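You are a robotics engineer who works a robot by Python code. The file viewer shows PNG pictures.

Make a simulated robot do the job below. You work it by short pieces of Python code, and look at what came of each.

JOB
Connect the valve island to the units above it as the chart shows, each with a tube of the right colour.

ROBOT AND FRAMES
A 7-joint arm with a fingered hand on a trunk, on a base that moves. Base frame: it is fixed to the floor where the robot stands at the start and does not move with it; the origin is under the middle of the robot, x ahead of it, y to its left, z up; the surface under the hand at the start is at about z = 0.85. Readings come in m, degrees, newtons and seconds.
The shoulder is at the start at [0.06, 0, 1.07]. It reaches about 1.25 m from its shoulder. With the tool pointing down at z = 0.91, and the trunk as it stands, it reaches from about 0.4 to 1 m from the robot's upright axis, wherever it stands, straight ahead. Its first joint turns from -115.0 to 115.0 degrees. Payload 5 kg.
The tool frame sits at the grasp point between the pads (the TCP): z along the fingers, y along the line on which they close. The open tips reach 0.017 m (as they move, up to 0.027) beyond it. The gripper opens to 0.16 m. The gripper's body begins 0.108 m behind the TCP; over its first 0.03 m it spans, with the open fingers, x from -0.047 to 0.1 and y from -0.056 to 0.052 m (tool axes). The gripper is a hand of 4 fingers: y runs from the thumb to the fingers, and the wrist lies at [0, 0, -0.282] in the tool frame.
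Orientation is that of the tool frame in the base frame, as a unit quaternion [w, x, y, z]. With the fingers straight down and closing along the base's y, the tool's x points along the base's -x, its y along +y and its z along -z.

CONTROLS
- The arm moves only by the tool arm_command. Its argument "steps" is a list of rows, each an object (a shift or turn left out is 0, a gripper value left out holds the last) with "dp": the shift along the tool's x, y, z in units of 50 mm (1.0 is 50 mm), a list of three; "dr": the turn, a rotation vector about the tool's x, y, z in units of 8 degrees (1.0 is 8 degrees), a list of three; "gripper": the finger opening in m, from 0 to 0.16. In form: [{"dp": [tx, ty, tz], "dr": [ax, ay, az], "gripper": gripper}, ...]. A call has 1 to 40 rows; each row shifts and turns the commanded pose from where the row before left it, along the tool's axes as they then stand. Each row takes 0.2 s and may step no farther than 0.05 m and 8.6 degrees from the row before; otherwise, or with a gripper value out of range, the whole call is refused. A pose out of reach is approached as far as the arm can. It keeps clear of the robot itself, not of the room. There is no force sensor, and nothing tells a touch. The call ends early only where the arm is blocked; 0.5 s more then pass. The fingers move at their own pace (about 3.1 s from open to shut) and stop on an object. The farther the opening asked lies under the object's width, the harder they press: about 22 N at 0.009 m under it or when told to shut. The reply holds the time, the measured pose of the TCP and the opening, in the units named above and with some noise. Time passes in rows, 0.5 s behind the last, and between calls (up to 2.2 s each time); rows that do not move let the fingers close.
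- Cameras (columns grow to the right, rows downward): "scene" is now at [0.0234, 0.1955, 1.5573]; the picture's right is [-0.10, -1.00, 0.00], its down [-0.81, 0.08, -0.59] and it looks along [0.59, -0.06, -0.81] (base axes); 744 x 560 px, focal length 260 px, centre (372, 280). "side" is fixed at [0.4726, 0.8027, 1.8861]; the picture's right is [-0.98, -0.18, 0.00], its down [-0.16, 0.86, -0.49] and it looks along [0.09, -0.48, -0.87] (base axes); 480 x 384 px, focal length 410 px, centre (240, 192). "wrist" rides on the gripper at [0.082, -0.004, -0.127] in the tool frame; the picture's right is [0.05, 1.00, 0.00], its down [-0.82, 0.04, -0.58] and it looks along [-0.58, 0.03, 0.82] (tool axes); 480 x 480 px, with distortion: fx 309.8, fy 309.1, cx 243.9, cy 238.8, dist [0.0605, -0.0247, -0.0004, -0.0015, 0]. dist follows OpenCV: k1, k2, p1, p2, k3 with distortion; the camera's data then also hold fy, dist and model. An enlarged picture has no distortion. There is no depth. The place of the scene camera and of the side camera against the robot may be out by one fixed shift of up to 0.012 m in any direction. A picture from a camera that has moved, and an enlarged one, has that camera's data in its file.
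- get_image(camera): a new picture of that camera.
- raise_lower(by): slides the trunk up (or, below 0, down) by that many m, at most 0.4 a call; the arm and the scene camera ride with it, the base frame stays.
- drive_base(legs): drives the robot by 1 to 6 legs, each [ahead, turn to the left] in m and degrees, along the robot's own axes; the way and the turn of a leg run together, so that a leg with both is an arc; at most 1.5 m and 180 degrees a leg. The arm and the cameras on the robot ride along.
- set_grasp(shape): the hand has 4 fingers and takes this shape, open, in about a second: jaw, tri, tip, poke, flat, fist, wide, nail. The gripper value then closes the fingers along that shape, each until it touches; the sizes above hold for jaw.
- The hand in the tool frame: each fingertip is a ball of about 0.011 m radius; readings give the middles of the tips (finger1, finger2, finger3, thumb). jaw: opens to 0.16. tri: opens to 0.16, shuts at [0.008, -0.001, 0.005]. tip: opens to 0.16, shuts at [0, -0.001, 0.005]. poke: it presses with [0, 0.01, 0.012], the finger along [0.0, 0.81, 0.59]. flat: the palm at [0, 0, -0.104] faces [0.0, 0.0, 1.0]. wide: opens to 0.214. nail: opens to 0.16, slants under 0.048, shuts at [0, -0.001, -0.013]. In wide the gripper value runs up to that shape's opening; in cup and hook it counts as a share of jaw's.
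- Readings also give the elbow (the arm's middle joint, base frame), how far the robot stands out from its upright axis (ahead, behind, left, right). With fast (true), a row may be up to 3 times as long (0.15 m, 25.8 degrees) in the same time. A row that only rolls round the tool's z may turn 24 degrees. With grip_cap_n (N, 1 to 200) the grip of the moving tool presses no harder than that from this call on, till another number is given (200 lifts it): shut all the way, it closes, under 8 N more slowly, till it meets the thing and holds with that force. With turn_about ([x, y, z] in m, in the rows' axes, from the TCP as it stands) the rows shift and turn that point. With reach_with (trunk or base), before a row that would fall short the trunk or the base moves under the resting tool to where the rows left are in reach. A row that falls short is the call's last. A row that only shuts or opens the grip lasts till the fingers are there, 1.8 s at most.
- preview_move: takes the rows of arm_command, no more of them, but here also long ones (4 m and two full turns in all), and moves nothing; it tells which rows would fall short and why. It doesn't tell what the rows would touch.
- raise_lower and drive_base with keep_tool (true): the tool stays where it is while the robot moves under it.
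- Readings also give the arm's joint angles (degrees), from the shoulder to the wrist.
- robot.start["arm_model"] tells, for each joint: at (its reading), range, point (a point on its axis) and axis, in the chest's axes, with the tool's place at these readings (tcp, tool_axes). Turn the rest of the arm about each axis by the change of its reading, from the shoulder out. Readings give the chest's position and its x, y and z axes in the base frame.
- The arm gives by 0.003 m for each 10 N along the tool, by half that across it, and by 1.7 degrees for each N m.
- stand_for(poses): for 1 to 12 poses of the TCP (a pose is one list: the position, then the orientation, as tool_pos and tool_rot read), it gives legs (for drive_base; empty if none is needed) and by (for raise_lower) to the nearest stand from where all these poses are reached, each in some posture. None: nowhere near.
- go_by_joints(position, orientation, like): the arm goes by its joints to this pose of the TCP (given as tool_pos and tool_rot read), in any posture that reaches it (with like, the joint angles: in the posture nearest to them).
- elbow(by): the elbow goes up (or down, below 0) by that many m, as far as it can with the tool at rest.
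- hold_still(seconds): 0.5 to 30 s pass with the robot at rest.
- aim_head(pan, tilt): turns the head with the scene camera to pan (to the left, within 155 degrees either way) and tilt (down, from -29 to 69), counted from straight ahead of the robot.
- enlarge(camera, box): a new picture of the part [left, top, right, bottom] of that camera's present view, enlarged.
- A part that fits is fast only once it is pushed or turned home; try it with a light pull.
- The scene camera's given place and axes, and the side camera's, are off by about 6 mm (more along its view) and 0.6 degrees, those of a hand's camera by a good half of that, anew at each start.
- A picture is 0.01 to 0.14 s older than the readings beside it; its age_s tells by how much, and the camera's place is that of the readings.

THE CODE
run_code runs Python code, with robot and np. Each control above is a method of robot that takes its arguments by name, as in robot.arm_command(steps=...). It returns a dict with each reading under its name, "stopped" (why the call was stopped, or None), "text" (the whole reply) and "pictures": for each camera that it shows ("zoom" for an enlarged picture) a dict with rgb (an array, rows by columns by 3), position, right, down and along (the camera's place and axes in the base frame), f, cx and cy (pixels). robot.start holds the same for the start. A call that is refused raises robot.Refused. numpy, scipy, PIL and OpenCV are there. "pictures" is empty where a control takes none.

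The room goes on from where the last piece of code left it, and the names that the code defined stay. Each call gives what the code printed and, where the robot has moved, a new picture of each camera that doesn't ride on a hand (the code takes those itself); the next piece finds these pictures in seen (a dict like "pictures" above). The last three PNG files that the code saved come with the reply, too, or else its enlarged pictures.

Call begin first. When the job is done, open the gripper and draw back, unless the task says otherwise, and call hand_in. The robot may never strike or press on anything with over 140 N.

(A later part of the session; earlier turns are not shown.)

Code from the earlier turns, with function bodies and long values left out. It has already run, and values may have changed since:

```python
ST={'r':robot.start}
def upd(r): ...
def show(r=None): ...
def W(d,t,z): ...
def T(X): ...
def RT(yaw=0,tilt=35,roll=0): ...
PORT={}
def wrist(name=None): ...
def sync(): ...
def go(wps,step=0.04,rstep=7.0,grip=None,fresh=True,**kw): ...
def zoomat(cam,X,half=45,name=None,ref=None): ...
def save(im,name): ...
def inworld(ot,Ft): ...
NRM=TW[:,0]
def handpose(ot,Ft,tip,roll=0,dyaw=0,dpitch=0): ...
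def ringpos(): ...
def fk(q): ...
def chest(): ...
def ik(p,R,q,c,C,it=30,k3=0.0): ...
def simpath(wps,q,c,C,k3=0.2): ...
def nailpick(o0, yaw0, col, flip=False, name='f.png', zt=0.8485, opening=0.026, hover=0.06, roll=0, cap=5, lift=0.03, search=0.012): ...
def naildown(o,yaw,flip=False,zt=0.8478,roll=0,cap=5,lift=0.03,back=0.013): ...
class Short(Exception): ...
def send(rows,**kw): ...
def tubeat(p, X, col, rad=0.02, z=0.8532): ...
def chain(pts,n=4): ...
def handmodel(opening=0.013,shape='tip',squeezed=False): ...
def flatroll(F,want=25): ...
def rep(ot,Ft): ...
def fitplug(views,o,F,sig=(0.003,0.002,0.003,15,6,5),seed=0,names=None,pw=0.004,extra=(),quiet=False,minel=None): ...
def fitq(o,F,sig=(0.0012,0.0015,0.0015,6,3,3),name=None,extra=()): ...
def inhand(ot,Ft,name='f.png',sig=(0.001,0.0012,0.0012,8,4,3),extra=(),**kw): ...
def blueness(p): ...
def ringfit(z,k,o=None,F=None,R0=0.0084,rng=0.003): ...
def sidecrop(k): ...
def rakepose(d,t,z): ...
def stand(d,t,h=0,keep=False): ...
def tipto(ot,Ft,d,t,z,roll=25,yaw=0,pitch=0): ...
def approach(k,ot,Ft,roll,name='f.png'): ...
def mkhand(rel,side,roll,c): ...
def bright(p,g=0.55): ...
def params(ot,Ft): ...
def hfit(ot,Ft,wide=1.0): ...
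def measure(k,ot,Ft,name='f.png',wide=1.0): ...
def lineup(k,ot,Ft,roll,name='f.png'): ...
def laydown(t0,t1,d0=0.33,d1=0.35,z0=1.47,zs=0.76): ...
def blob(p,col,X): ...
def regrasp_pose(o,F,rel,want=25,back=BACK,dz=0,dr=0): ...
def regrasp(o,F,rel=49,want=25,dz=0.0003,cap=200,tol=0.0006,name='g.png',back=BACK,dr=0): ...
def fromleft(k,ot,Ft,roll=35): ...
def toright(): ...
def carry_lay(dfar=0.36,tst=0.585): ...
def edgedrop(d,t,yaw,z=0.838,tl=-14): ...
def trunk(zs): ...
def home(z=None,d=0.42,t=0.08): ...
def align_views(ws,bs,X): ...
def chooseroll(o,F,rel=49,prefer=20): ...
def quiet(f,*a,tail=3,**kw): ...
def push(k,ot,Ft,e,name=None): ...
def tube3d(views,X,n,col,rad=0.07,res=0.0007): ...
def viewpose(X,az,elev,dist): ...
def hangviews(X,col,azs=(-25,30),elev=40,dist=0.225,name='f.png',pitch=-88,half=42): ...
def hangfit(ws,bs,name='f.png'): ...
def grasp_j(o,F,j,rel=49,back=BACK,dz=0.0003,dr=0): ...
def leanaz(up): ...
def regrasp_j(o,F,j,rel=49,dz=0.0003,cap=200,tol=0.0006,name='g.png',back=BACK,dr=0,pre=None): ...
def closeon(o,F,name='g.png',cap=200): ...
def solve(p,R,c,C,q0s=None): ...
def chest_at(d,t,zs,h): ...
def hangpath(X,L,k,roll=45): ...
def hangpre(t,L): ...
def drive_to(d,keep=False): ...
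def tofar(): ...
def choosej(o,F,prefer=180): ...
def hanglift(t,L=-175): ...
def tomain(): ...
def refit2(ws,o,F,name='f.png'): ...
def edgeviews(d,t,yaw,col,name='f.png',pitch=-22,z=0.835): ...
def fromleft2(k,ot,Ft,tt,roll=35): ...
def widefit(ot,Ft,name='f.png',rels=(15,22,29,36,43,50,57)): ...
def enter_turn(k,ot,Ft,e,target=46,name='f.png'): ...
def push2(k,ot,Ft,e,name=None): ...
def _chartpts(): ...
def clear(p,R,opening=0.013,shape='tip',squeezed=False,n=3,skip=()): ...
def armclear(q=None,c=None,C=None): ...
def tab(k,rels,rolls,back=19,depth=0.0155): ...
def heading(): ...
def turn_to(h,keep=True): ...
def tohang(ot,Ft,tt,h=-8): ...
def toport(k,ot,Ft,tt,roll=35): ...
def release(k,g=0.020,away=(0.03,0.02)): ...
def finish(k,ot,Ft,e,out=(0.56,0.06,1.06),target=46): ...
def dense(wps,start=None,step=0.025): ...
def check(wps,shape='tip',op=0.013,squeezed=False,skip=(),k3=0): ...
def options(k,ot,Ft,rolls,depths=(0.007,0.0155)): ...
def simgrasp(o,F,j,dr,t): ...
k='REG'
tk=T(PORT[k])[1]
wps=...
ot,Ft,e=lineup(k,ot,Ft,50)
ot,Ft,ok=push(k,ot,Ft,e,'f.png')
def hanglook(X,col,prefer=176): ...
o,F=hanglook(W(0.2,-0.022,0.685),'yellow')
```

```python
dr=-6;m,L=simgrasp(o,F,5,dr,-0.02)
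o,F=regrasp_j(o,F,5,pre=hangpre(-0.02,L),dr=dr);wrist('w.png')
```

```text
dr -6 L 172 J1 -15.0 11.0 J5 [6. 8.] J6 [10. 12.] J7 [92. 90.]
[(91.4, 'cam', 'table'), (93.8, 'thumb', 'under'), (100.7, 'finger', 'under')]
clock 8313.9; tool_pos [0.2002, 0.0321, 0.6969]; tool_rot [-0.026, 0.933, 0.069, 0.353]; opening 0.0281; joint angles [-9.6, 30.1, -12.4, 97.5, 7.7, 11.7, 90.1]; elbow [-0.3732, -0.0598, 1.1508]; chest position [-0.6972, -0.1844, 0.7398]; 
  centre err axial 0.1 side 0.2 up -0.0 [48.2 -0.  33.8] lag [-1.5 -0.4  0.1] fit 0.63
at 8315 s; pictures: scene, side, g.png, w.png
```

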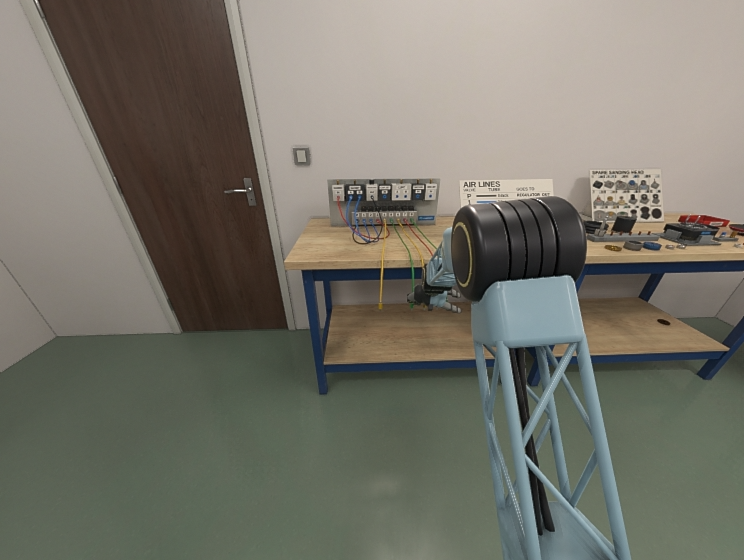

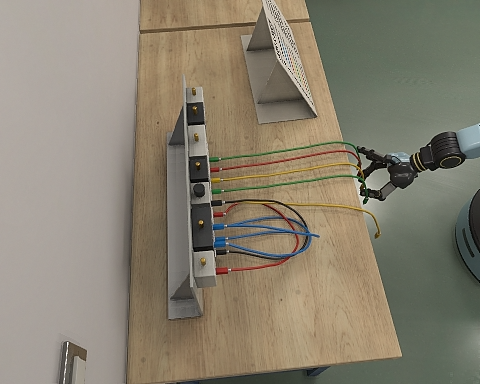

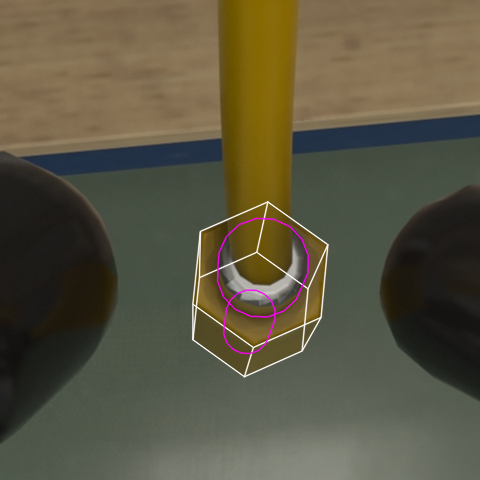

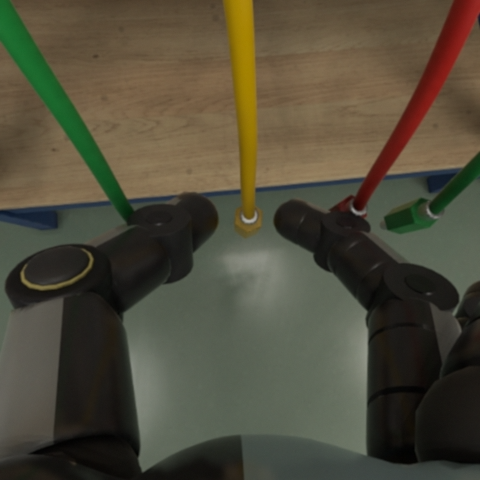

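```python
ot,Ft=closeon(o,F)
hanglift(-0.01,L=-182)
ot,Ft,_,_,_=hfit(ot,Ft,1.2);rep(ot,Ft);wrist('w.png')
k='GAP';tk=T(PORT[k])[1]
wps=[tipto(ot,Ft,0.29,-0.06,1.03,0,-130,-25),tipto(ot,Ft,0.40,-0.08,1.08,0,-85,-10),tipto(ot,Ft,0.52,-0.03,1.10,10,-40,-5),tipto(ot,Ft,0.59,0.04,1.07,30,-5,0),tipto(ot,Ft,0.63,tk-0.015,1.035,48,0,0),tipto(ot,Ft,0.675,tk-0.003,1.018,48)]
check(wps,squeezed=True)
```

```text
closed 0.0077
in hand t=8317 op 0.0077: rel 47.2 side -3.1 roll 27 pinch at [-19.2   0.1  -0.1] tip [-22.4  -1.6  29.3]
fit 0.62
base [-0.52   0.012  0.739] None
base [-0.271  0.004  0.74 ] None
clock 8335.2; tool_pos [0.2189, 0.0555, 1.0117]; tool_rot [0.011, 0.973, 0.226, -0.041]; opening 0.0077; joint angles [-11.6, -5.1, -9.5, 94.0, -1.8, 95.9, 80.3]; elbow [-0.2022, -0.0634, 1.2398]; chest position [-0.2616, -0.0716, 0.7396]; 
in hand t=8335 op 0.0077: rel 47.2 side -3.3 roll 27 pinch at [-19.2   0.    0. ] tip [-22.4  -1.6  29.4]
check hand (43.0, 'idleF', 'units', (0.64, 0.09, 1.02)) arm (99, 'chart', 15) J1 -15.0 8.0 J6 38.0 108.0 J7 -116.0 73.0 err 0.0
at 8335 s; pictures: scene, side, g.png, w.png
```

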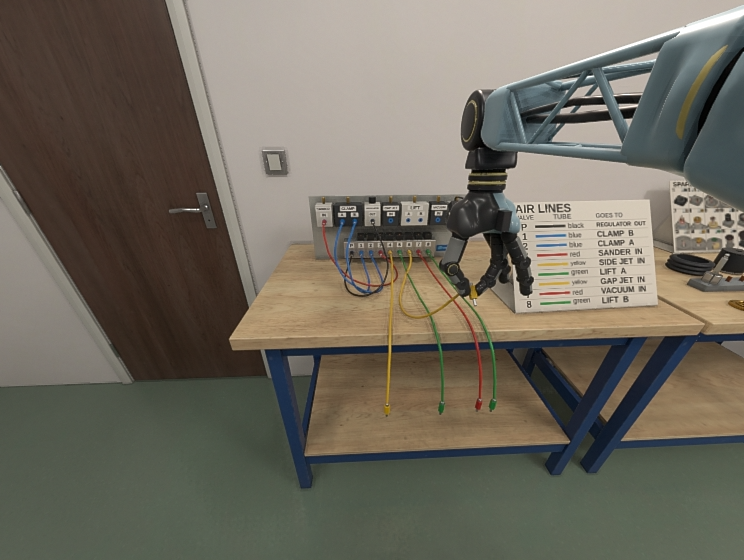

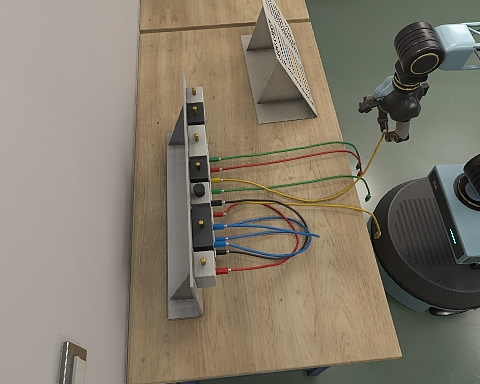

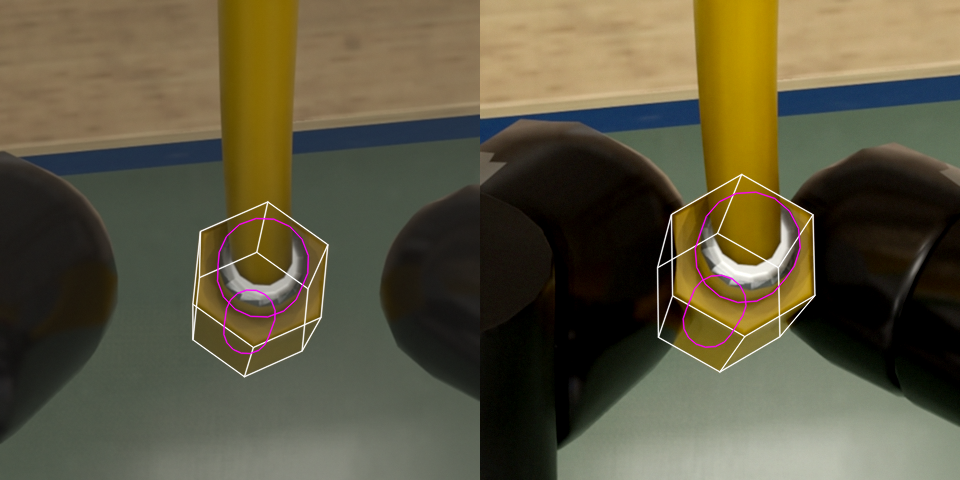

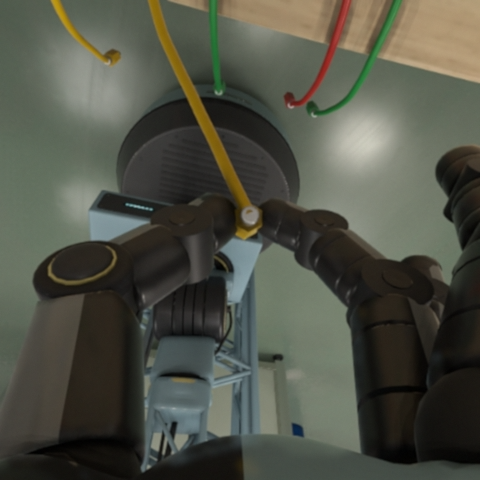

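```python
go(wps,step=0.022,rstep=5);show();wrist('w.png');print(armclear())
ot,Ft,e=lineup(k,ot,Ft,49);show();print(armclear())
```

```text
clock 8345.4; tool_pos [0.586, 0.2679, 1.0203]; tool_rot [0.316, 0.021, 0.844, 0.432]; opening 0.0077; joint angles [7.6, 17.1, 5.5, 86.4, 64.9, 39.5, -115.1]; elbow [-0.0173, -0.0287, 1.2027]; chest position [-0.2617, -0.0717, 0.7396]; 
[(96, 'chart', 15), (180, 'units')]
clear [(3.5, 'idleF', 'knob'), (6.3, 'thumb', 'units')] [(6.3, 'thumb', 'units')]
 tip [-9.8 -0.5 -0.9] yp [-0.2 -1.1] ring [ 0.8 -0.4] 34 0.56 lag [ 0.2  0.4 -1.5] fit 0.75 rel 47.0 side -3.6 up 0.3
 tip [-4.4 -0.4  0.9] yp [-0.2 -1.1] ring [ 0.9 -0.1] 25 0.51 lag [-0.7  0.1 -0.4] fit 0.74 rel 47.0 side -3.4 up 0.3
 tip [-3.5 -0.3 -0.5] yp [-0.3 -1.1] ring [ 0.5 -0.7] 31 0.54 lag [ 0.2 -0.5 -1.6] fit 0.74 rel 47.0 side -3.5 up 0.3
 tip [-3.7 -0.3  0.3] yp [-0.3 -1.1] ring [-0.2  0.3] 26 0.52 lag [ 0.  -1.4 -0.2] fit 0.75 rel 47.0 side -3.5 up 0.3
clock 8351.0; tool_pos [0.6129, 0.2788, 1.0183]; tool_rot [0.309, 0.027, 0.845, 0.436]; opening 0.0077; joint angles [6.7, 20.6, 5.2, 81.4, 62.8, 40.1, -111.7]; elbow [0.0071, -0.0255, 1.1904]; chest position [-0.2616, -0.0716, 0.7396]; 
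[(88, 'chart', 15), (151, 'units')]
at 8351 s; pictures: scene, side, w.png, f.png
```

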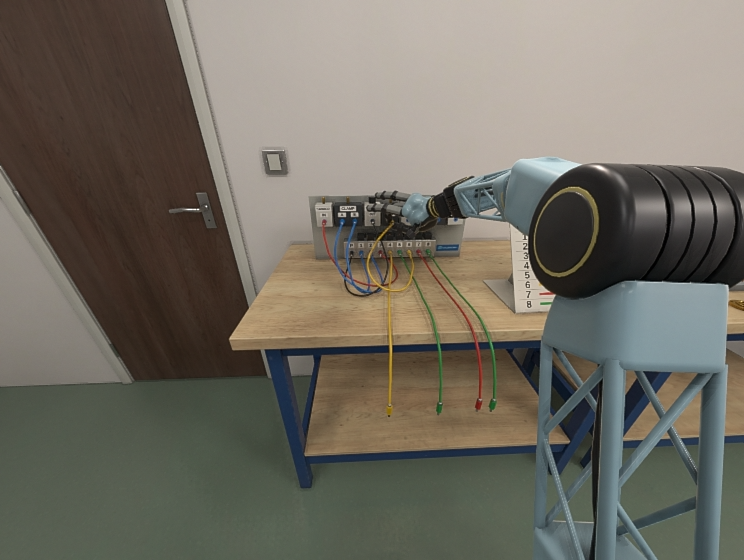

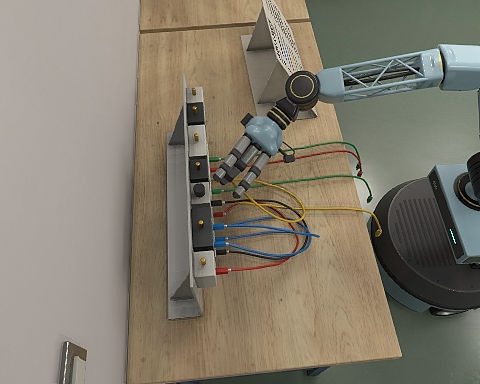

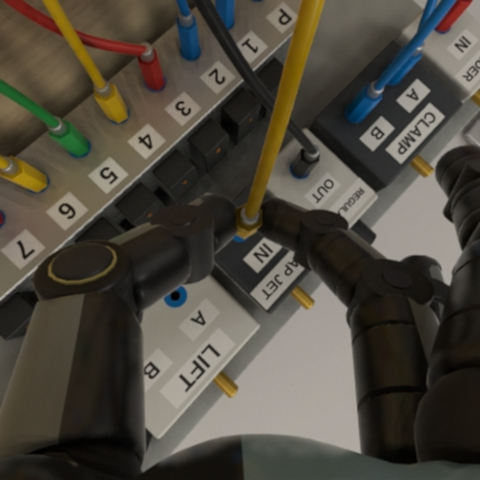

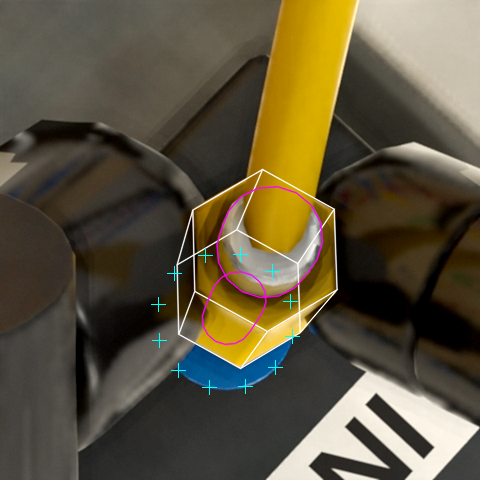

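```python
for roll in (49,54,58): print(roll,clear(*handpose(ot,Ft,PORT[k]+NRM*0.016,roll,0,-1),squeezed=True,n=4))
ot,Ft,e=lineup(k,ot,Ft,56);print(armclear())
if np.hypot(e[1],e[2])<0.0009 and ST['ringok']:
    ot,Ft,ok=push(k,ot,Ft,e,'f.png')
    if ok:
        release(k,away=(0.025,0.04));go([(W(0.58,0.05,1.14),RT(0,40,25))],step=0.02);z=zoomat('side',PORT[k]-NRM*0.02,32,'s.png');wrist('w.png')
```

```text
49 [(2.2, 'idleF', 'knob'), (4.2, 'thumb', 'units'), (5.6, 'finger', 'units'), (6.0, 'idleF', 'units')]
54 [(4.2, 'thumb', 'units'), (5.6, 'finger', 'units'), (6.9, 'idleF', 'knob'), (9.6, 'idleF', 'units')]
58 [(4.2, 'thumb', 'units'), (5.6, 'finger', 'units'), (11.9, 'idleF', 'units'), (12.1, 'idleF', 'knob')]
clear [(6.3, 'thumb', 'units'), (7.5, 'finger', 'units')] [(6.3, 'thumb', 'units')]
 tip [-11.6   0.3  -0.1] yp [ 0.  -1.6] ring [ 0.8 -0.6] 32 0.54 lag [-1.6  1.1 -0.6] fit 0.73 rel 47.0 side -3.5 up 0.3
 tip [-2.1  0.4  0. ] yp [ 0.1 -1.6] ring [1.4 0.9] 29 0.49 lag [-0.2  2.   0.9] fit 0.74 rel 47.0 side -3.5 up 0.4
[(70, 'chart', 15), (146, 'units')]
 tip [ 3.5 -0.1  0.2] yp [-0.2 -1. ] ring [ 0.9 -0.2] 27 0.53 lag [-0.7  1.4 -0.4] fit 0.74 rel 46.4 side -3.2 up 0.3
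 tip [5.2 0.  0.3] yp [-0.1 -1.4] ring [ 0.3 -0.7] 25 0.53 lag [-1.9  1.  -0.2] fit 0.74 rel 46.7 side -3.5 up 0.3
 tip [ 8.1 -0.1  0.1] yp [-0.3 -0.1] ring [-0.8 -0.8] 26 0.49 lag [-2.  -0.2 -0.9] fit 0.74 rel 45.8 side -2.6 up 0.3
 tip [11.3  0.2  0.2] yp [-0.4 -0.8] ring [0.4 0.2] 21 0.5 lag [-1.9  1.5  0.5] fit 0.75 rel 46.0 side -3.2 up 0.3
 tip [11.5  0.1  0.1] yp [-0.6 -0.2] ring [ 0.3 -0.6] 22 0.49 lag [-3.5  1.3 -0.5] fit 0.74 rel 45.5 side -2.9 up 0.3
 tip [14.5  0.2  0.1] yp [ 0.1 -0.4] ring [ 0.3 -0.3] 20 0.49 lag [-2.5  1.2 -0. ] fit 0.74 rel 46.2 side -2.7 up 0.3
 tip [16.3  0.4  0.1] yp [-0.3 -0.6] ring [ 0.1 -0.2] 20 0.46 lag [-2.7  1.4  0.4] fit 0.73 rel 46.0 side -3.1 up 0.4
 tip [16.5  0.3  0.1] yp [-0.5 -0.6] ring [ 0.  -0.2] 15 0.46 lag [-4.5  1.4  0.6] fit 0.73 rel 45.7 side -3.0 up 0.4
 tip [16.1  0.3  0.2] yp [-0.4 -0.3] ring [ 1.3 -0.4] 20 0.43 lag [-6.9  2.8  0.5] fit 0.73 rel 45.6 side -3.0 up 0.4
seated
pull lag 1.5 came back 1.6
[(59, 'chart', 15), (140, 'units')]
at 8367 s; pictures: scene, side, f.png, s.png, w.png
```

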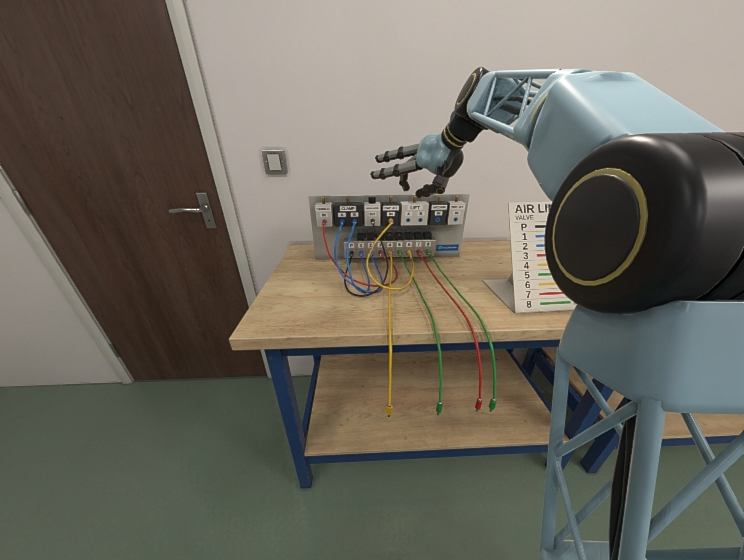

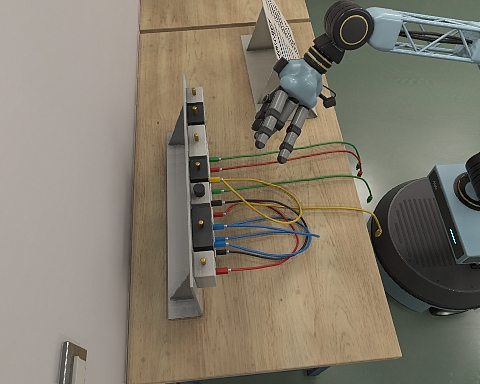

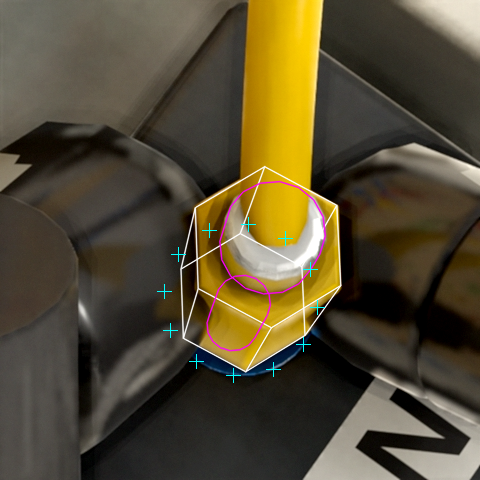

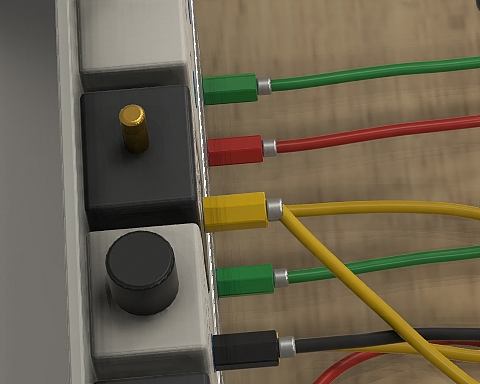

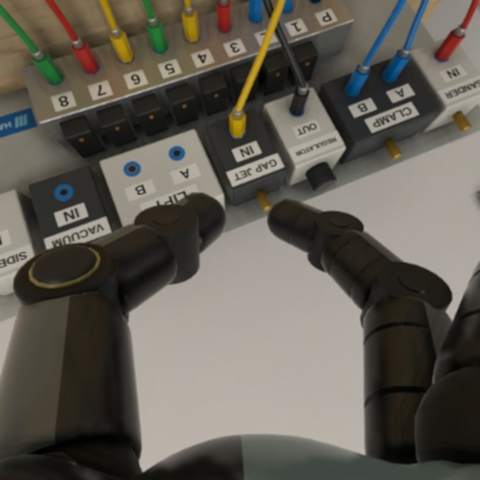

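```python
go([(W(0.38,0.02,1.16),RT(0,20))]);upd(robot.elbow(by=0.05));sync();drive_to(-0.72)
zoomat('scene',W(0.2,0.0,0.76),70,'s.png')
o,F=hanglook(W(0.2,0.028,0.685),'green');j,dr,L=choosej(o,F,prefer=174)
m,L=simgrasp(o,F,j,dr,0.03)
if m<160 and abs(T(o)[1]-0.028)<0.03: o,F=regrasp_j(o,F,j,pre=hangpre(0.03,L),dr=dr)
```

```text
base [-0.719  0.02   0.74 ] None
clock 8379.7; tool_pos [0.127, 0.0183, 0.7531]; tool_rot [0.117, -0.43, 0.894, 0.058]; opening 0.0598; joint angles [13.5, 30.2, 14.0, 81.6, 3.0, 57.3, -130.5]; elbow [-0.3486, -0.1534, 1.152]; chest position [-0.6953, -0.1814, 0.7393]; 
blob [0.1948 0.026  0.691 ] [0.0004 0.0004]
hang fit [0.195  0.0259 0.681 ] axis [ 0.0098  0.0044 -0.9999] 0.45
refit [0.195  0.0259 0.6809] [  20.5  -89.1 -161.9] [0.0006 0.0006] 0.46
[152, 92, 32, 332, 272, 212]
lean choice (0, -8, 160)
dr -8 L 160 J1 -40.0 0.0 J5 [-11.  -7.] J6 [15. 16.] J7 [128. 123.]
[(100.0, 'thumb', 'under'), (102.0, 'cam', 'table'), (113.8, 'thumb', 'table')]
clock 8392.0; tool_pos [0.1778, 0.08, 0.7046]; tool_rot [0.001, 0.933, -0.026, 0.359]; opening 0.0275; joint angles [-18.8, 29.7, -14.8, 97.9, -31.8, 16.8, 143.4]; elbow [-0.3909, -0.0204, 1.1508]; chest position [-0.6953, -0.1821, 0.7385]; 
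  centre err axial 1.0 side -0.1 up 0.0 [ 46.9   0.9 -22.2] lag [ 1.8 -0.3  0.8] fit 0.55
at 8392 s; pictures: scene, side, s.png, f.png, g.png
```

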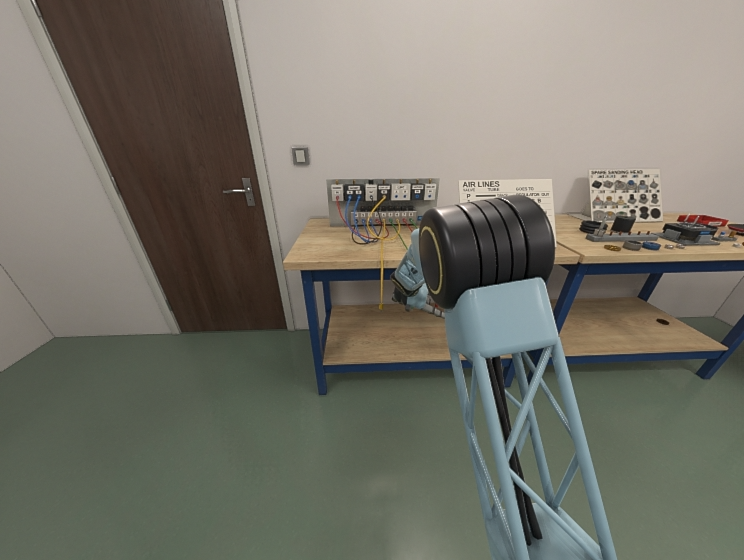

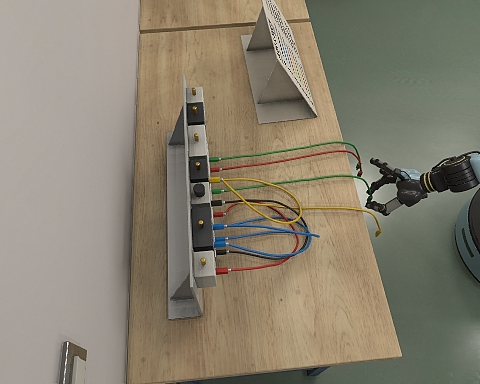

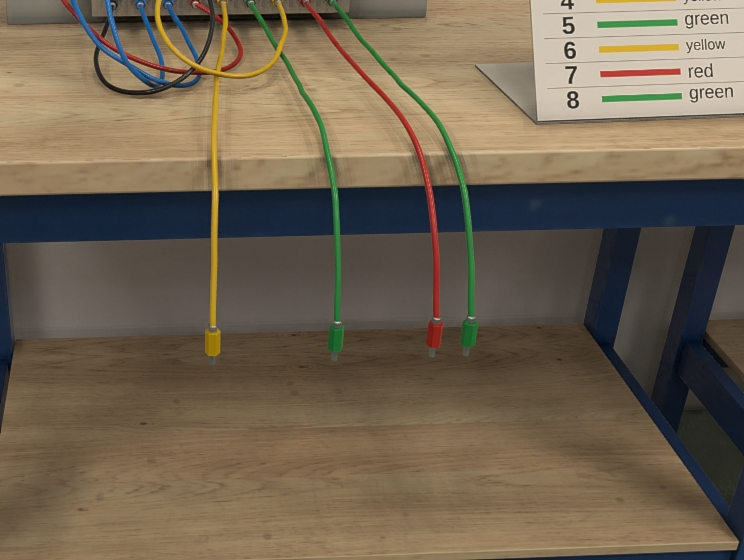

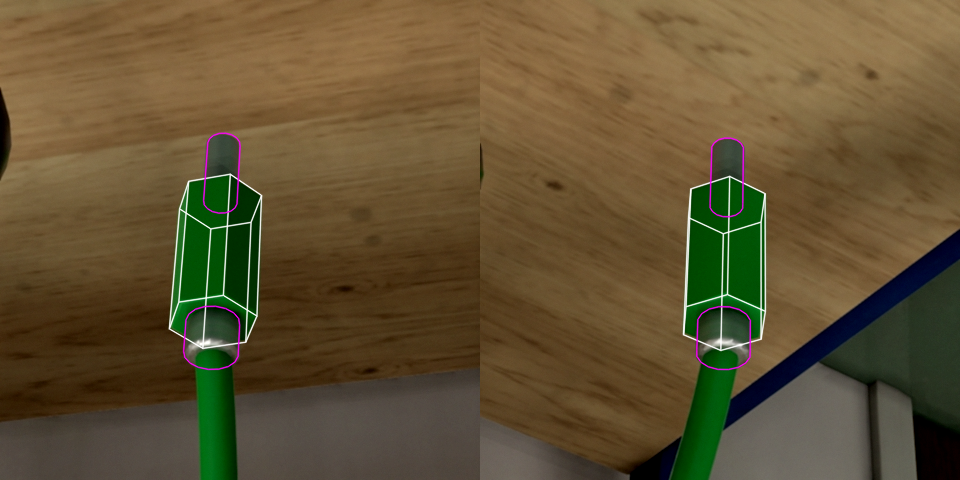

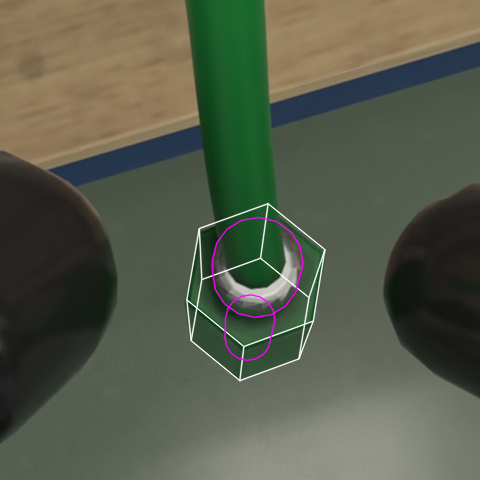

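```python
ot,Ft=closeon(o,F)
hanglift(0.01,L=-188)
ot,Ft,_,_,_=hfit(ot,Ft,1.2);rep(ot,Ft)
k='LIFTA';tk=T(PORT[k])[1]
wps=[tipto(ot,Ft,0.29,-0.04,1.03,0,-130,-25),tipto(ot,Ft,0.40,-0.07,1.08,0,-85,-10),tipto(ot,Ft,0.52,-0.04,1.10,10,-40,-5),tipto(ot,Ft,0.59,0.01,1.08,25,-5,0),tipto(ot,Ft,0.63,tk-0.005,1.04,45,0,0),tipto(ot,Ft,0.675,tk-0.002,1.02,48)]
assert check(wps,squeezed=True)>15
go(wps,step=0.022,rstep=5);show();wrist('w.png');print(armclear())
ot,Ft,_,_,_=hfit(ot,Ft,1.5);options(k,ot,Ft,(46,48,50),depths=(-0.01,0.016))
ot,Ft,e=lineup(k,ot,Ft,49);print(armclear())
```

```text
closed 0.0094
in hand t=8394 op 0.0094: rel 46.6 side -3.2 roll -33 pinch at [-20.1   0.2  -0.3] tip [-23.5  -1.8  29.6]
fit 0.57
base [-0.523  0.013  0.739] None
base [-0.27   0.004  0.739] None
clock 8411.7; tool_pos [0.2118, 0.0738, 1.0097]; tool_rot [0.011, 0.973, 0.228, -0.042]; opening 0.0092; joint angles [3.5, -5.0, 6.6, 94.2, -0.3, 95.7, 80.9]; elbow [-0.2083, -0.0536, 1.2394]; chest position [-0.2605, -0.0721, 0.7393]; 
in hand t=8412 op 0.0092: rel 47.5 side -3.3 roll -31 pinch at [-20.1   0.2  -0.4] tip [-23.1  -1.8  29.9]
check hand (44.7, 'idleF', 'units', (0.64, 0.03, 1.02)) arm (47, 'chart', 15) J1 -3.0 26.0 J6 39.0 110.0 J7 -115.0 75.0 err 0.0
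clock 8422.4; tool_pos [0.6032, 0.2107, 1.0202]; tool_rot [0.318, 0.019, 0.844, 0.431]; opening 0.0092; joint angles [24.0, 18.7, 20.5, 85.1, 59.2, 40.4, -114.8]; elbow [-0.0035, -0.0729, 1.2003]; chest position [-0.2607, -0.0721, 0.7393]; 
[(48, 'chart', 15), (180, 'units')]
46 [((20.7, 'idleF', 'units'), 30.4, (37, 'chart', 15)), ((3.4, 'idleF', 'units'), 4.4, (30, 'chart', 15))]
48 [((21.5, 'idleF', 'units'), 30.4, (43, 'chart', 15)), ((4.6, 'thumb', 'units'), 4.4, (25, 'chart', 15))]
50 [((22.3, 'idleF', 'units'), 28.7, (33, 'chart', 15)), ((4.6, 'thumb', 'units'), 4.4, (15, 'chart', 15))]
clear [(6.2, 'idleF', 'units'), (6.7, 'thumb', 'units')] [(6.7, 'thumb', 'units')]
 tip [-9.9 -2.   0.6] yp [-0.5 -0.9] ring [0.4 1. ] 25 0.75 lag [ 0.1 -1.4  1.2] fit 0.66 rel 47.6 side -3.4 up -0.2
 tip [-2.1  0.4  0.1] yp [-0.3 -0.9] ring [ 0.6 -0.3] 28 0.75 lag [ 1.4 -0.9  0. ] fit 0.66 rel 47.6 side -3.4 up -0.2
[(31, 'chart', 15), (152, 'units')]
at 8425 s; pictures: scene, side, g.png, w.png, f.png
```

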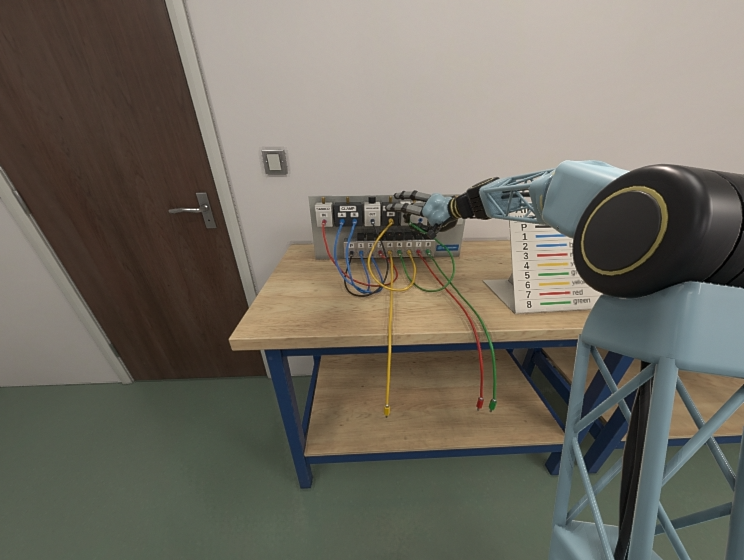

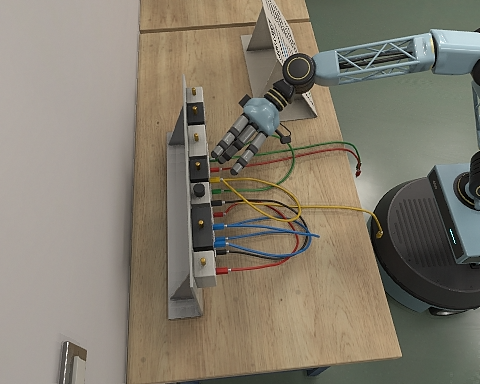

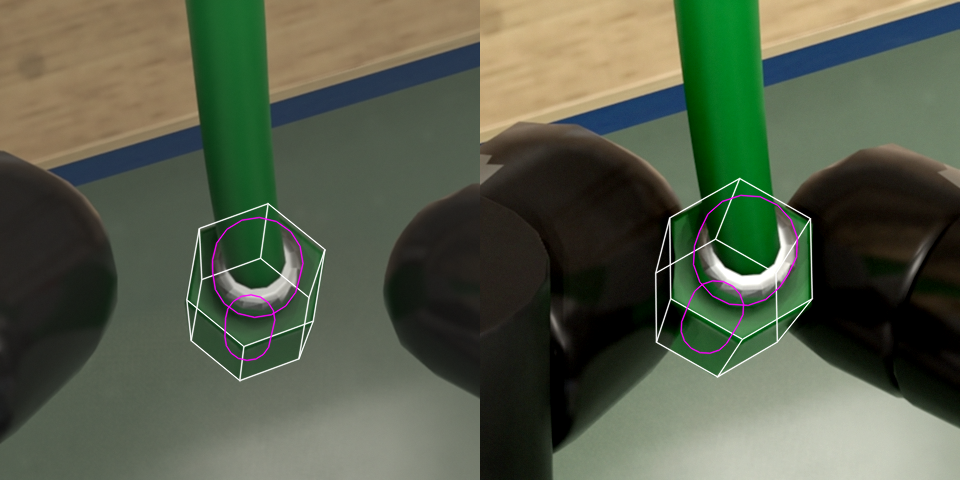

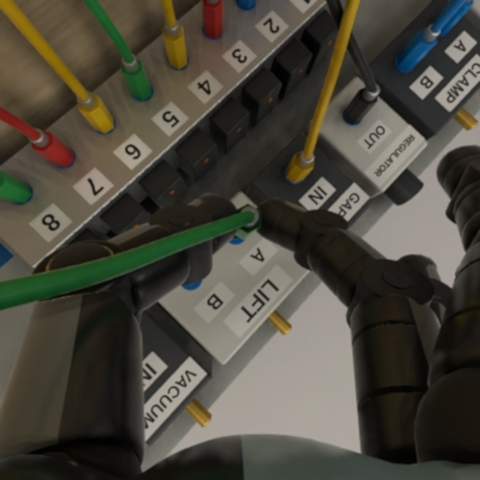

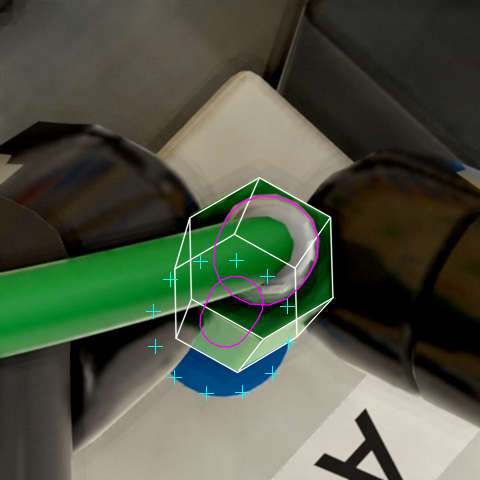

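```python
ot,Ft,ok=push(k,ot,Ft,e,'f.png');print(armclear())
if ok:
    release(k,away=(0.012,0.05));a=wrist()['rgb'];go([(W(0.60,0.03,1.15),RT(0,35,25))],step=0.02);z=zoomat('side',PORT[k]-NRM*0.02,32,'s.png');save(np.hstack([a,wrist()['rgb']]),'w.png')
```

```text
tip [ 2.9 -0.2  0.2] yp [-0.5 -1. ] ring [0.3 0.6] 25 0.6 lag [ 0.3 -1.4  1.2] fit 0.65 rel 47.6 side -3.5 up -0.2
 tip [ 4.2 -0.1  0.3] yp [-0. -1.] ring [-0.5  0.1] 24 0.55 lag [-1.4 -2.2  1. ] fit 0.65 rel 47.9 side -3.3 up -0.2
 tip [8.  0.1 0.2] yp [ 0.1 -0.9] ring [-1.4 -0.5] 23 0.56 lag [-0.6 -3.   0.6] fit 0.66 rel 47.9 side -3.1 up -0.2
 tip [10.1  0.1  0.3] yp [ 0.5 -0.4] ring [0.5 0.7] 23 0.59 lag [-1.4 -1.3  1.8] fit 0.66 rel 47.7 side -2.5 up -0.2
 tip [10.9  0.1  0.3] yp [ 0.1 -1. ] ring [ 1.4 -0.4] 23 0.58 lag [-2.6 -0.5  1.1] fit 0.66 rel 47.8 side -3.2 up -0.2
 tip [12.   0.2  0.3] yp [-0.5 -0.8] ring [-0.3  0.7] 19 0.62 lag [-3.5 -1.8  2.2] fit 0.65 rel 47.2 side -3.4 up -0.2
 tip [13.5  0.   0.2] yp [-0.8 -0.8] ring [ 0.7 -1. ] 23 0.61 lag [-3.9 -0.8  0.8] fit 0.65 rel 47.0 side -3.6 up -0.2
 tip [15.7  0.1  0.2] yp [-0.7 -0.3] ring [1.1 0. ] 21 0.61 lag [-3.7 -0.1  1.7] fit 0.64 rel 46.7 side -3.1 up -0.2
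 tip [16.1  0.1  0.2] yp [-0.6 -0. ] ring [1.  0.1] 20 0.61 lag [-5.4 -0.1  1.7] fit 0.63 rel 46.7 side -3.0 up -0.1
seated
[(23, 'chart', 15), (131, 'units')]
pull lag 1.5 came back 1.2
[(23, 'chart', 15), (147, 'units')]
at 8438 s; pictures: scene, side, f.png, s.png, w.png
```

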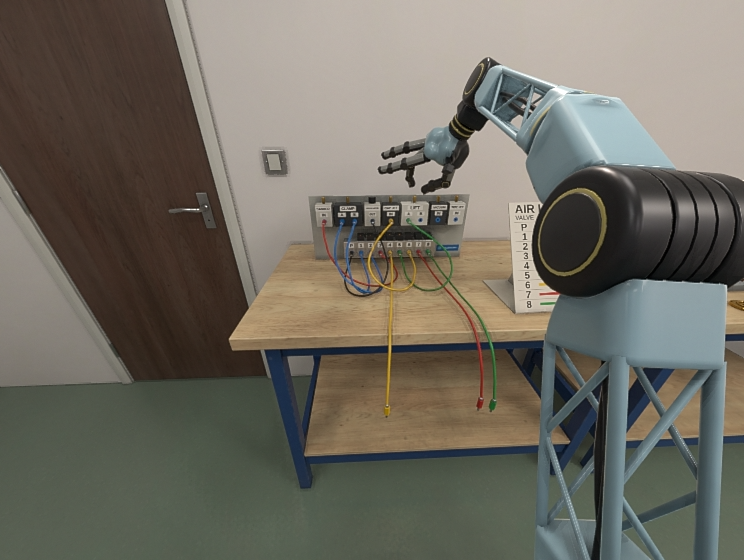

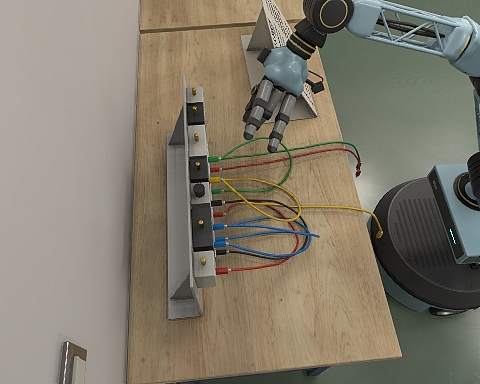

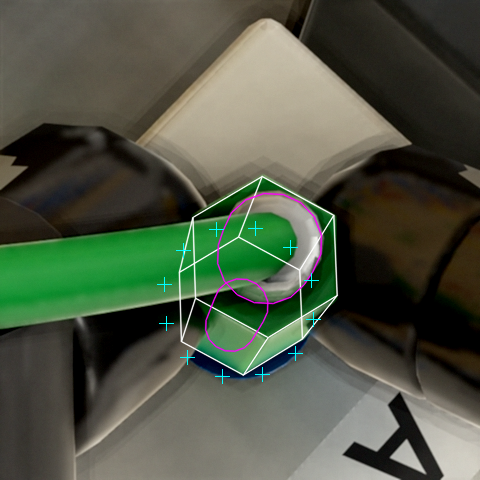

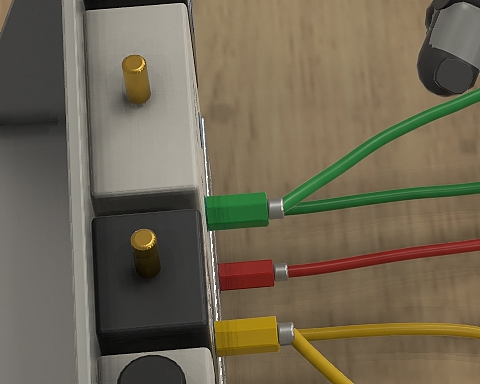

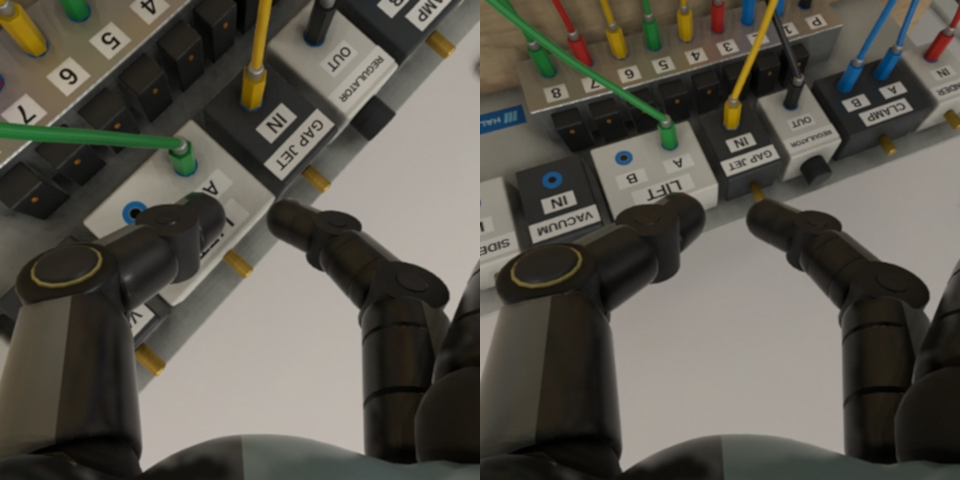

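```python
tab('LIFTB',(47,50,53),(22,26,30,34),back=22.5);tab('VAC',(45,49,53),(18,22,26,30),back=22.5);tab('SIDE',(43,47,51),(12,16,20,24),back=22.5)
go([(W(0.38,-0.02,1.16),RT(0,20))]);upd(robot.elbow(by=0.05));sync();drive_to(-0.72);turn_to(-5,False)
o,F=hanglook(W(0.205,-0.10,0.688),'green');j,dr,L=choosej(o,F,prefer=184)
m,L=simgrasp(o,F,j,dr,-0.08)
if m<160 and abs(T(o)[1]+0.10)<0.03: o,F=regrasp_j(o,F,j,rel=52,back=0.0222,pre=hangpre(-0.08,L),dr=dr);wrist('w.png')
```

```text
LIFTB back 22.5 depth 0.0155
 rel 47 22: -7.4/  8.6/  75 | 26: -7.4/ 12.6/  62 | 30: -7.4/ 17.3/  48 | 34: -7.1/ 22.3/  35
 rel 50 22: -6.1/ 10.4/  75 | 26: -6.1/ 14.1/  62 | 30: -6.1/ 18.6/  50 | 34: -5.7/ 23.4/  38
 rel 53 22: -4.9/ 12.2/  76 | 26: -4.9/ 15.7/  64 | 30: -4.9/ 20.0/  53 | 34: -4.2/ 24.6/  42
VAC back 22.5 depth 0.0155
 rel 45 18: -8.2/  5.3/  46 | 22: -8.2/  7.4/  35 | 26: -8.2/ 11.5/  24 | 30: -8.2/ 16.4/  13
 rel 49 18: -6.6/  7.8/  40 | 22: -6.6/  9.8/  30 | 26: -6.6/ 13.6/  19 | 30: -6.6/ 18.2/   8
 rel 53 18: -5.0/ 10.3/  38 | 22: -5.0/ 12.1/  28 | 26: -5.0/ 15.6/  17 | 30: -5.0/ 20.0/   8
SIDE back 22.5 depth 0.0155
 rel 43 12: -8.9/  4.2/  31 | 16: -8.9/  4.2/  26 | 20: -8.9/  4.9/  23 | 24: -8.9/  8.3/  19
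 rel 47 12: -7.4/  6.6/  18 | 16: -7.4/  6.6/  13 | 20: -7.4/  7.3/   8 | 24: -7.4/ 10.5/   5
 rel 51 12: -5.7/  9.0/   7 | 16: -5.7/  9.0/   0 | 20: -5.7/  9.8/  -6 | 24: -5.7/ 12.7/  -9
base [-0.721  0.019  0.74 ] None
heading -5.1 None
clock 8451.0; tool_pos [0.1665, -0.1035, 0.7541]; tool_rot [0.118, -0.43, 0.893, 0.057]; opening 0.0593; joint angles [24.3, 34.9, 22.7, 75.4, -2.1, 61.4, -136.0]; elbow [-0.3258, -0.2277, 1.126]; chest position [-0.6976, -0.1836, 0.7396]; 
blob [ 0.1996 -0.1077  0.6892] [0.0003 0.0003]
hang fit [ 0.2001 -0.1076  0.679 ] axis [ 0.014  -0.0014 -0.9999] 0.44
refit [ 0.2001 -0.1075  0.679 ] [  -5.1  -89.1 -161.7] [0.0002 0.0002] 0.45
[127, 67, 7, 307, 247, 187]
lean choice (5, 0, 187)
dr 0 L 187 J1 -6.0 12.0 J5 [46. 43.] J6 [17. 18.] J7 [30. 34.]
[(79.3, 'idleR', 'under'), (85.5, 'idleR', 'table'), (92.2, 'cam', 'table')]
clock 8462.1; tool_pos [0.2187, -0.0499, 0.7054]; tool_rot [-0.064, 0.924, 0.187, 0.327]; opening 0.0282; joint angles [4.7, 30.5, -2.8, 93.7, 35.8, 21.9, 42.3]; elbow [-0.3522, -0.1391, 1.1475]; chest position [-0.6976, -0.1835, 0.7396]; 
  centre err axial -0.1 side -0.4 up 0.3 [50.9 -0.  29.3] lag [-0.2 -1.5  0.1] fit 0.59
at 8463 s; pictures: scene, side, f.png, g.png, w.png
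```

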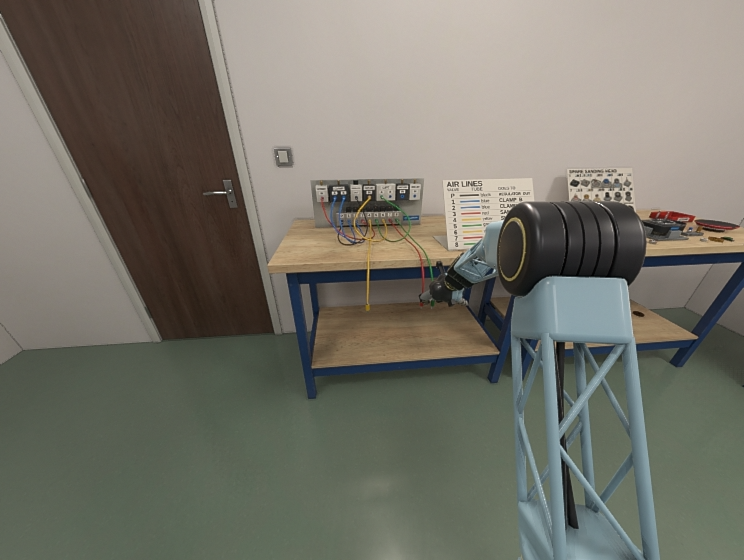

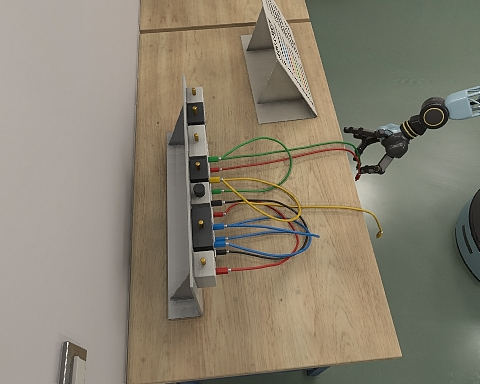

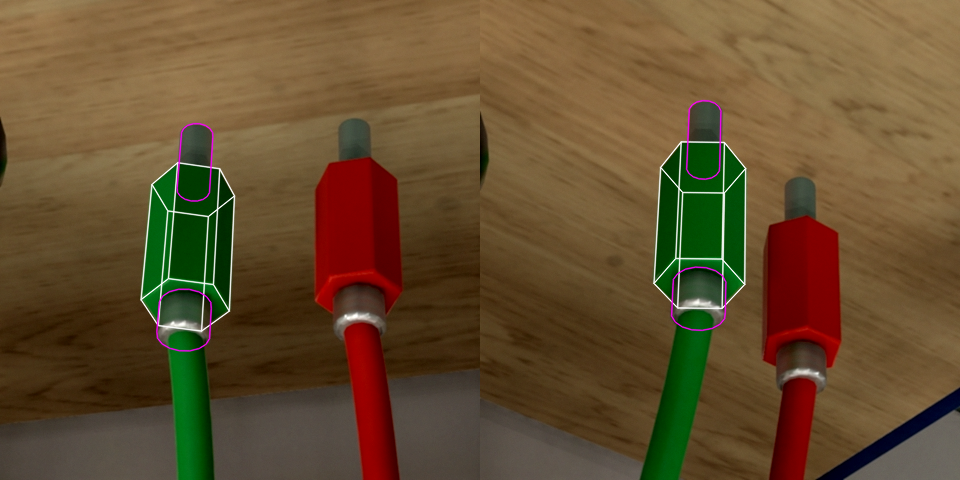

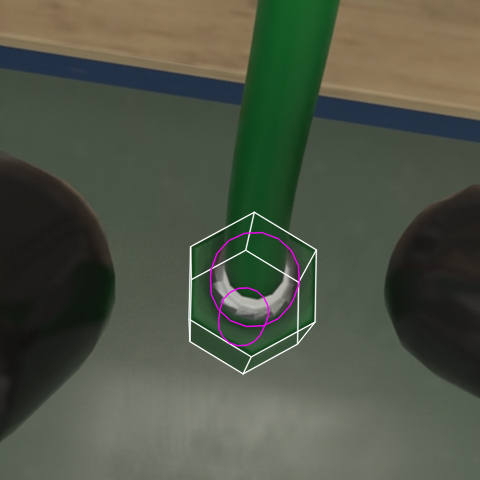

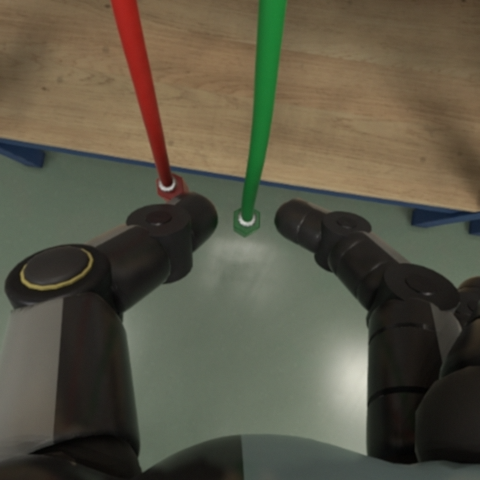

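```python
ot,Ft=closeon(o,F)
hanglift(-0.06,L=-175)
ot,Ft,_,_,_=hfit(ot,Ft,1.2);rep(ot,Ft)
k='LIFTB';tk=T(PORT[k])[1]
wps=[tipto(ot,Ft,0.29,-0.09,1.04,0,-130,-25),tipto(ot,Ft,0.40,-0.10,1.11,0,-85,-10),tipto(ot,Ft,0.52,-0.06,1.12,10,-40,-5),tipto(ot,Ft,0.59,-0.02,1.09,20,-5,0),tipto(ot,Ft,0.64,tk,1.05,35,0,0),tipto(ot,Ft,0.675,tk,1.025,38)]
assert check(wps,squeezed=True)>15
go(wps,step=0.022,rstep=5);show();wrist('w.png');print(armclear())
ot,Ft,_,_,_=hfit(ot,Ft,1.5);rep(ot,Ft);options(k,ot,Ft,(38,40,42,44,46),depths=(-0.01,0.0155))
```

```text
closed 0.0094
in hand t=8464 op 0.0094: rel 49.7 side -3.0 roll 26 pinch at [-22.2   0.1  -0.3] tip [-23.4  -1.7  32.4]
fit 0.57
base [-0.519  0.     0.74 ] None
base [-0.269 -0.022  0.74 ] None
clock 8481.2; tool_pos [0.2334, 0.0064, 1.0102]; tool_rot [0.01, 0.973, 0.229, -0.041]; opening 0.0096; joint angles [-16.8, -5.0, -13.8, 93.8, -2.3, 95.8, 77.6]; elbow [-0.1889, -0.0941, 1.2412]; chest position [-0.2526, -0.0961, 0.7396]; 
in hand t=8481 op 0.0096: rel 50.2 side -3.1 roll 26 pinch at [-22.2   0.3  -0.4] tip [-23.3  -1.9  32.6]
check hand (46.1, 'idleF', 'units', (0.64, -0.01, 1.03)) arm (48, 'chart', 16) J1 -23.0 3.0 J6 38.0 111.0 J7 -118.0 71.0 err 0.0
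clock 8491.2; tool_pos [0.6137, 0.1691, 1.0267]; tool_rot [0.36, -0.008, 0.861, 0.36]; opening 0.0093; joint angles [4.8, 15.8, 0.8, 85.1, 57.5, 39.9, -116.9]; elbow [-0.0186, -0.0637, 1.2083]; chest position [-0.2528, -0.0961, 0.7396]; 
[(54, 'chart', 16), (192, 'units')]
in hand t=8491 op 0.0093: rel 50.5 side -4.1 roll 24 pinch at [-22.2   0.3  -0.1] tip [-22.9  -2.6  32.9]
38 [((23.0, 'idleF', 'units'), 32.3, (30, 'chart', 15)), ((-0.2, 'idleF', 'units'), 7.3, (21, 'chart', 15))]
40 [((23.5, 'idleF', 'units'), 27.6, (26, 'chart', 15)), ((1.4, 'idleF', 'units'), 7.3, (12, 'chart', 15))]
42 [((23.2, 'wrist', 'chart'), 23.2, (26, 'chart', 15)), ((3.0, 'idleF', 'units'), 7.4, (7, 'chart', 15))]
44 [((18.8, 'wrist', 'chart'), 18.8, (18, 'chart', 15)), ((2.8, 'wrist', 'chart'), 2.8, (7, 'chart', 15))]
46 [((14.5, 'wrist', 'chart'), 14.5, (17, 'chart', 15)), ((-2.0, 'wrist', 'chart'), -2.0, (3, 'chart', 15))]
at 8491 s; pictures: scene, side, g.png, w.png
```

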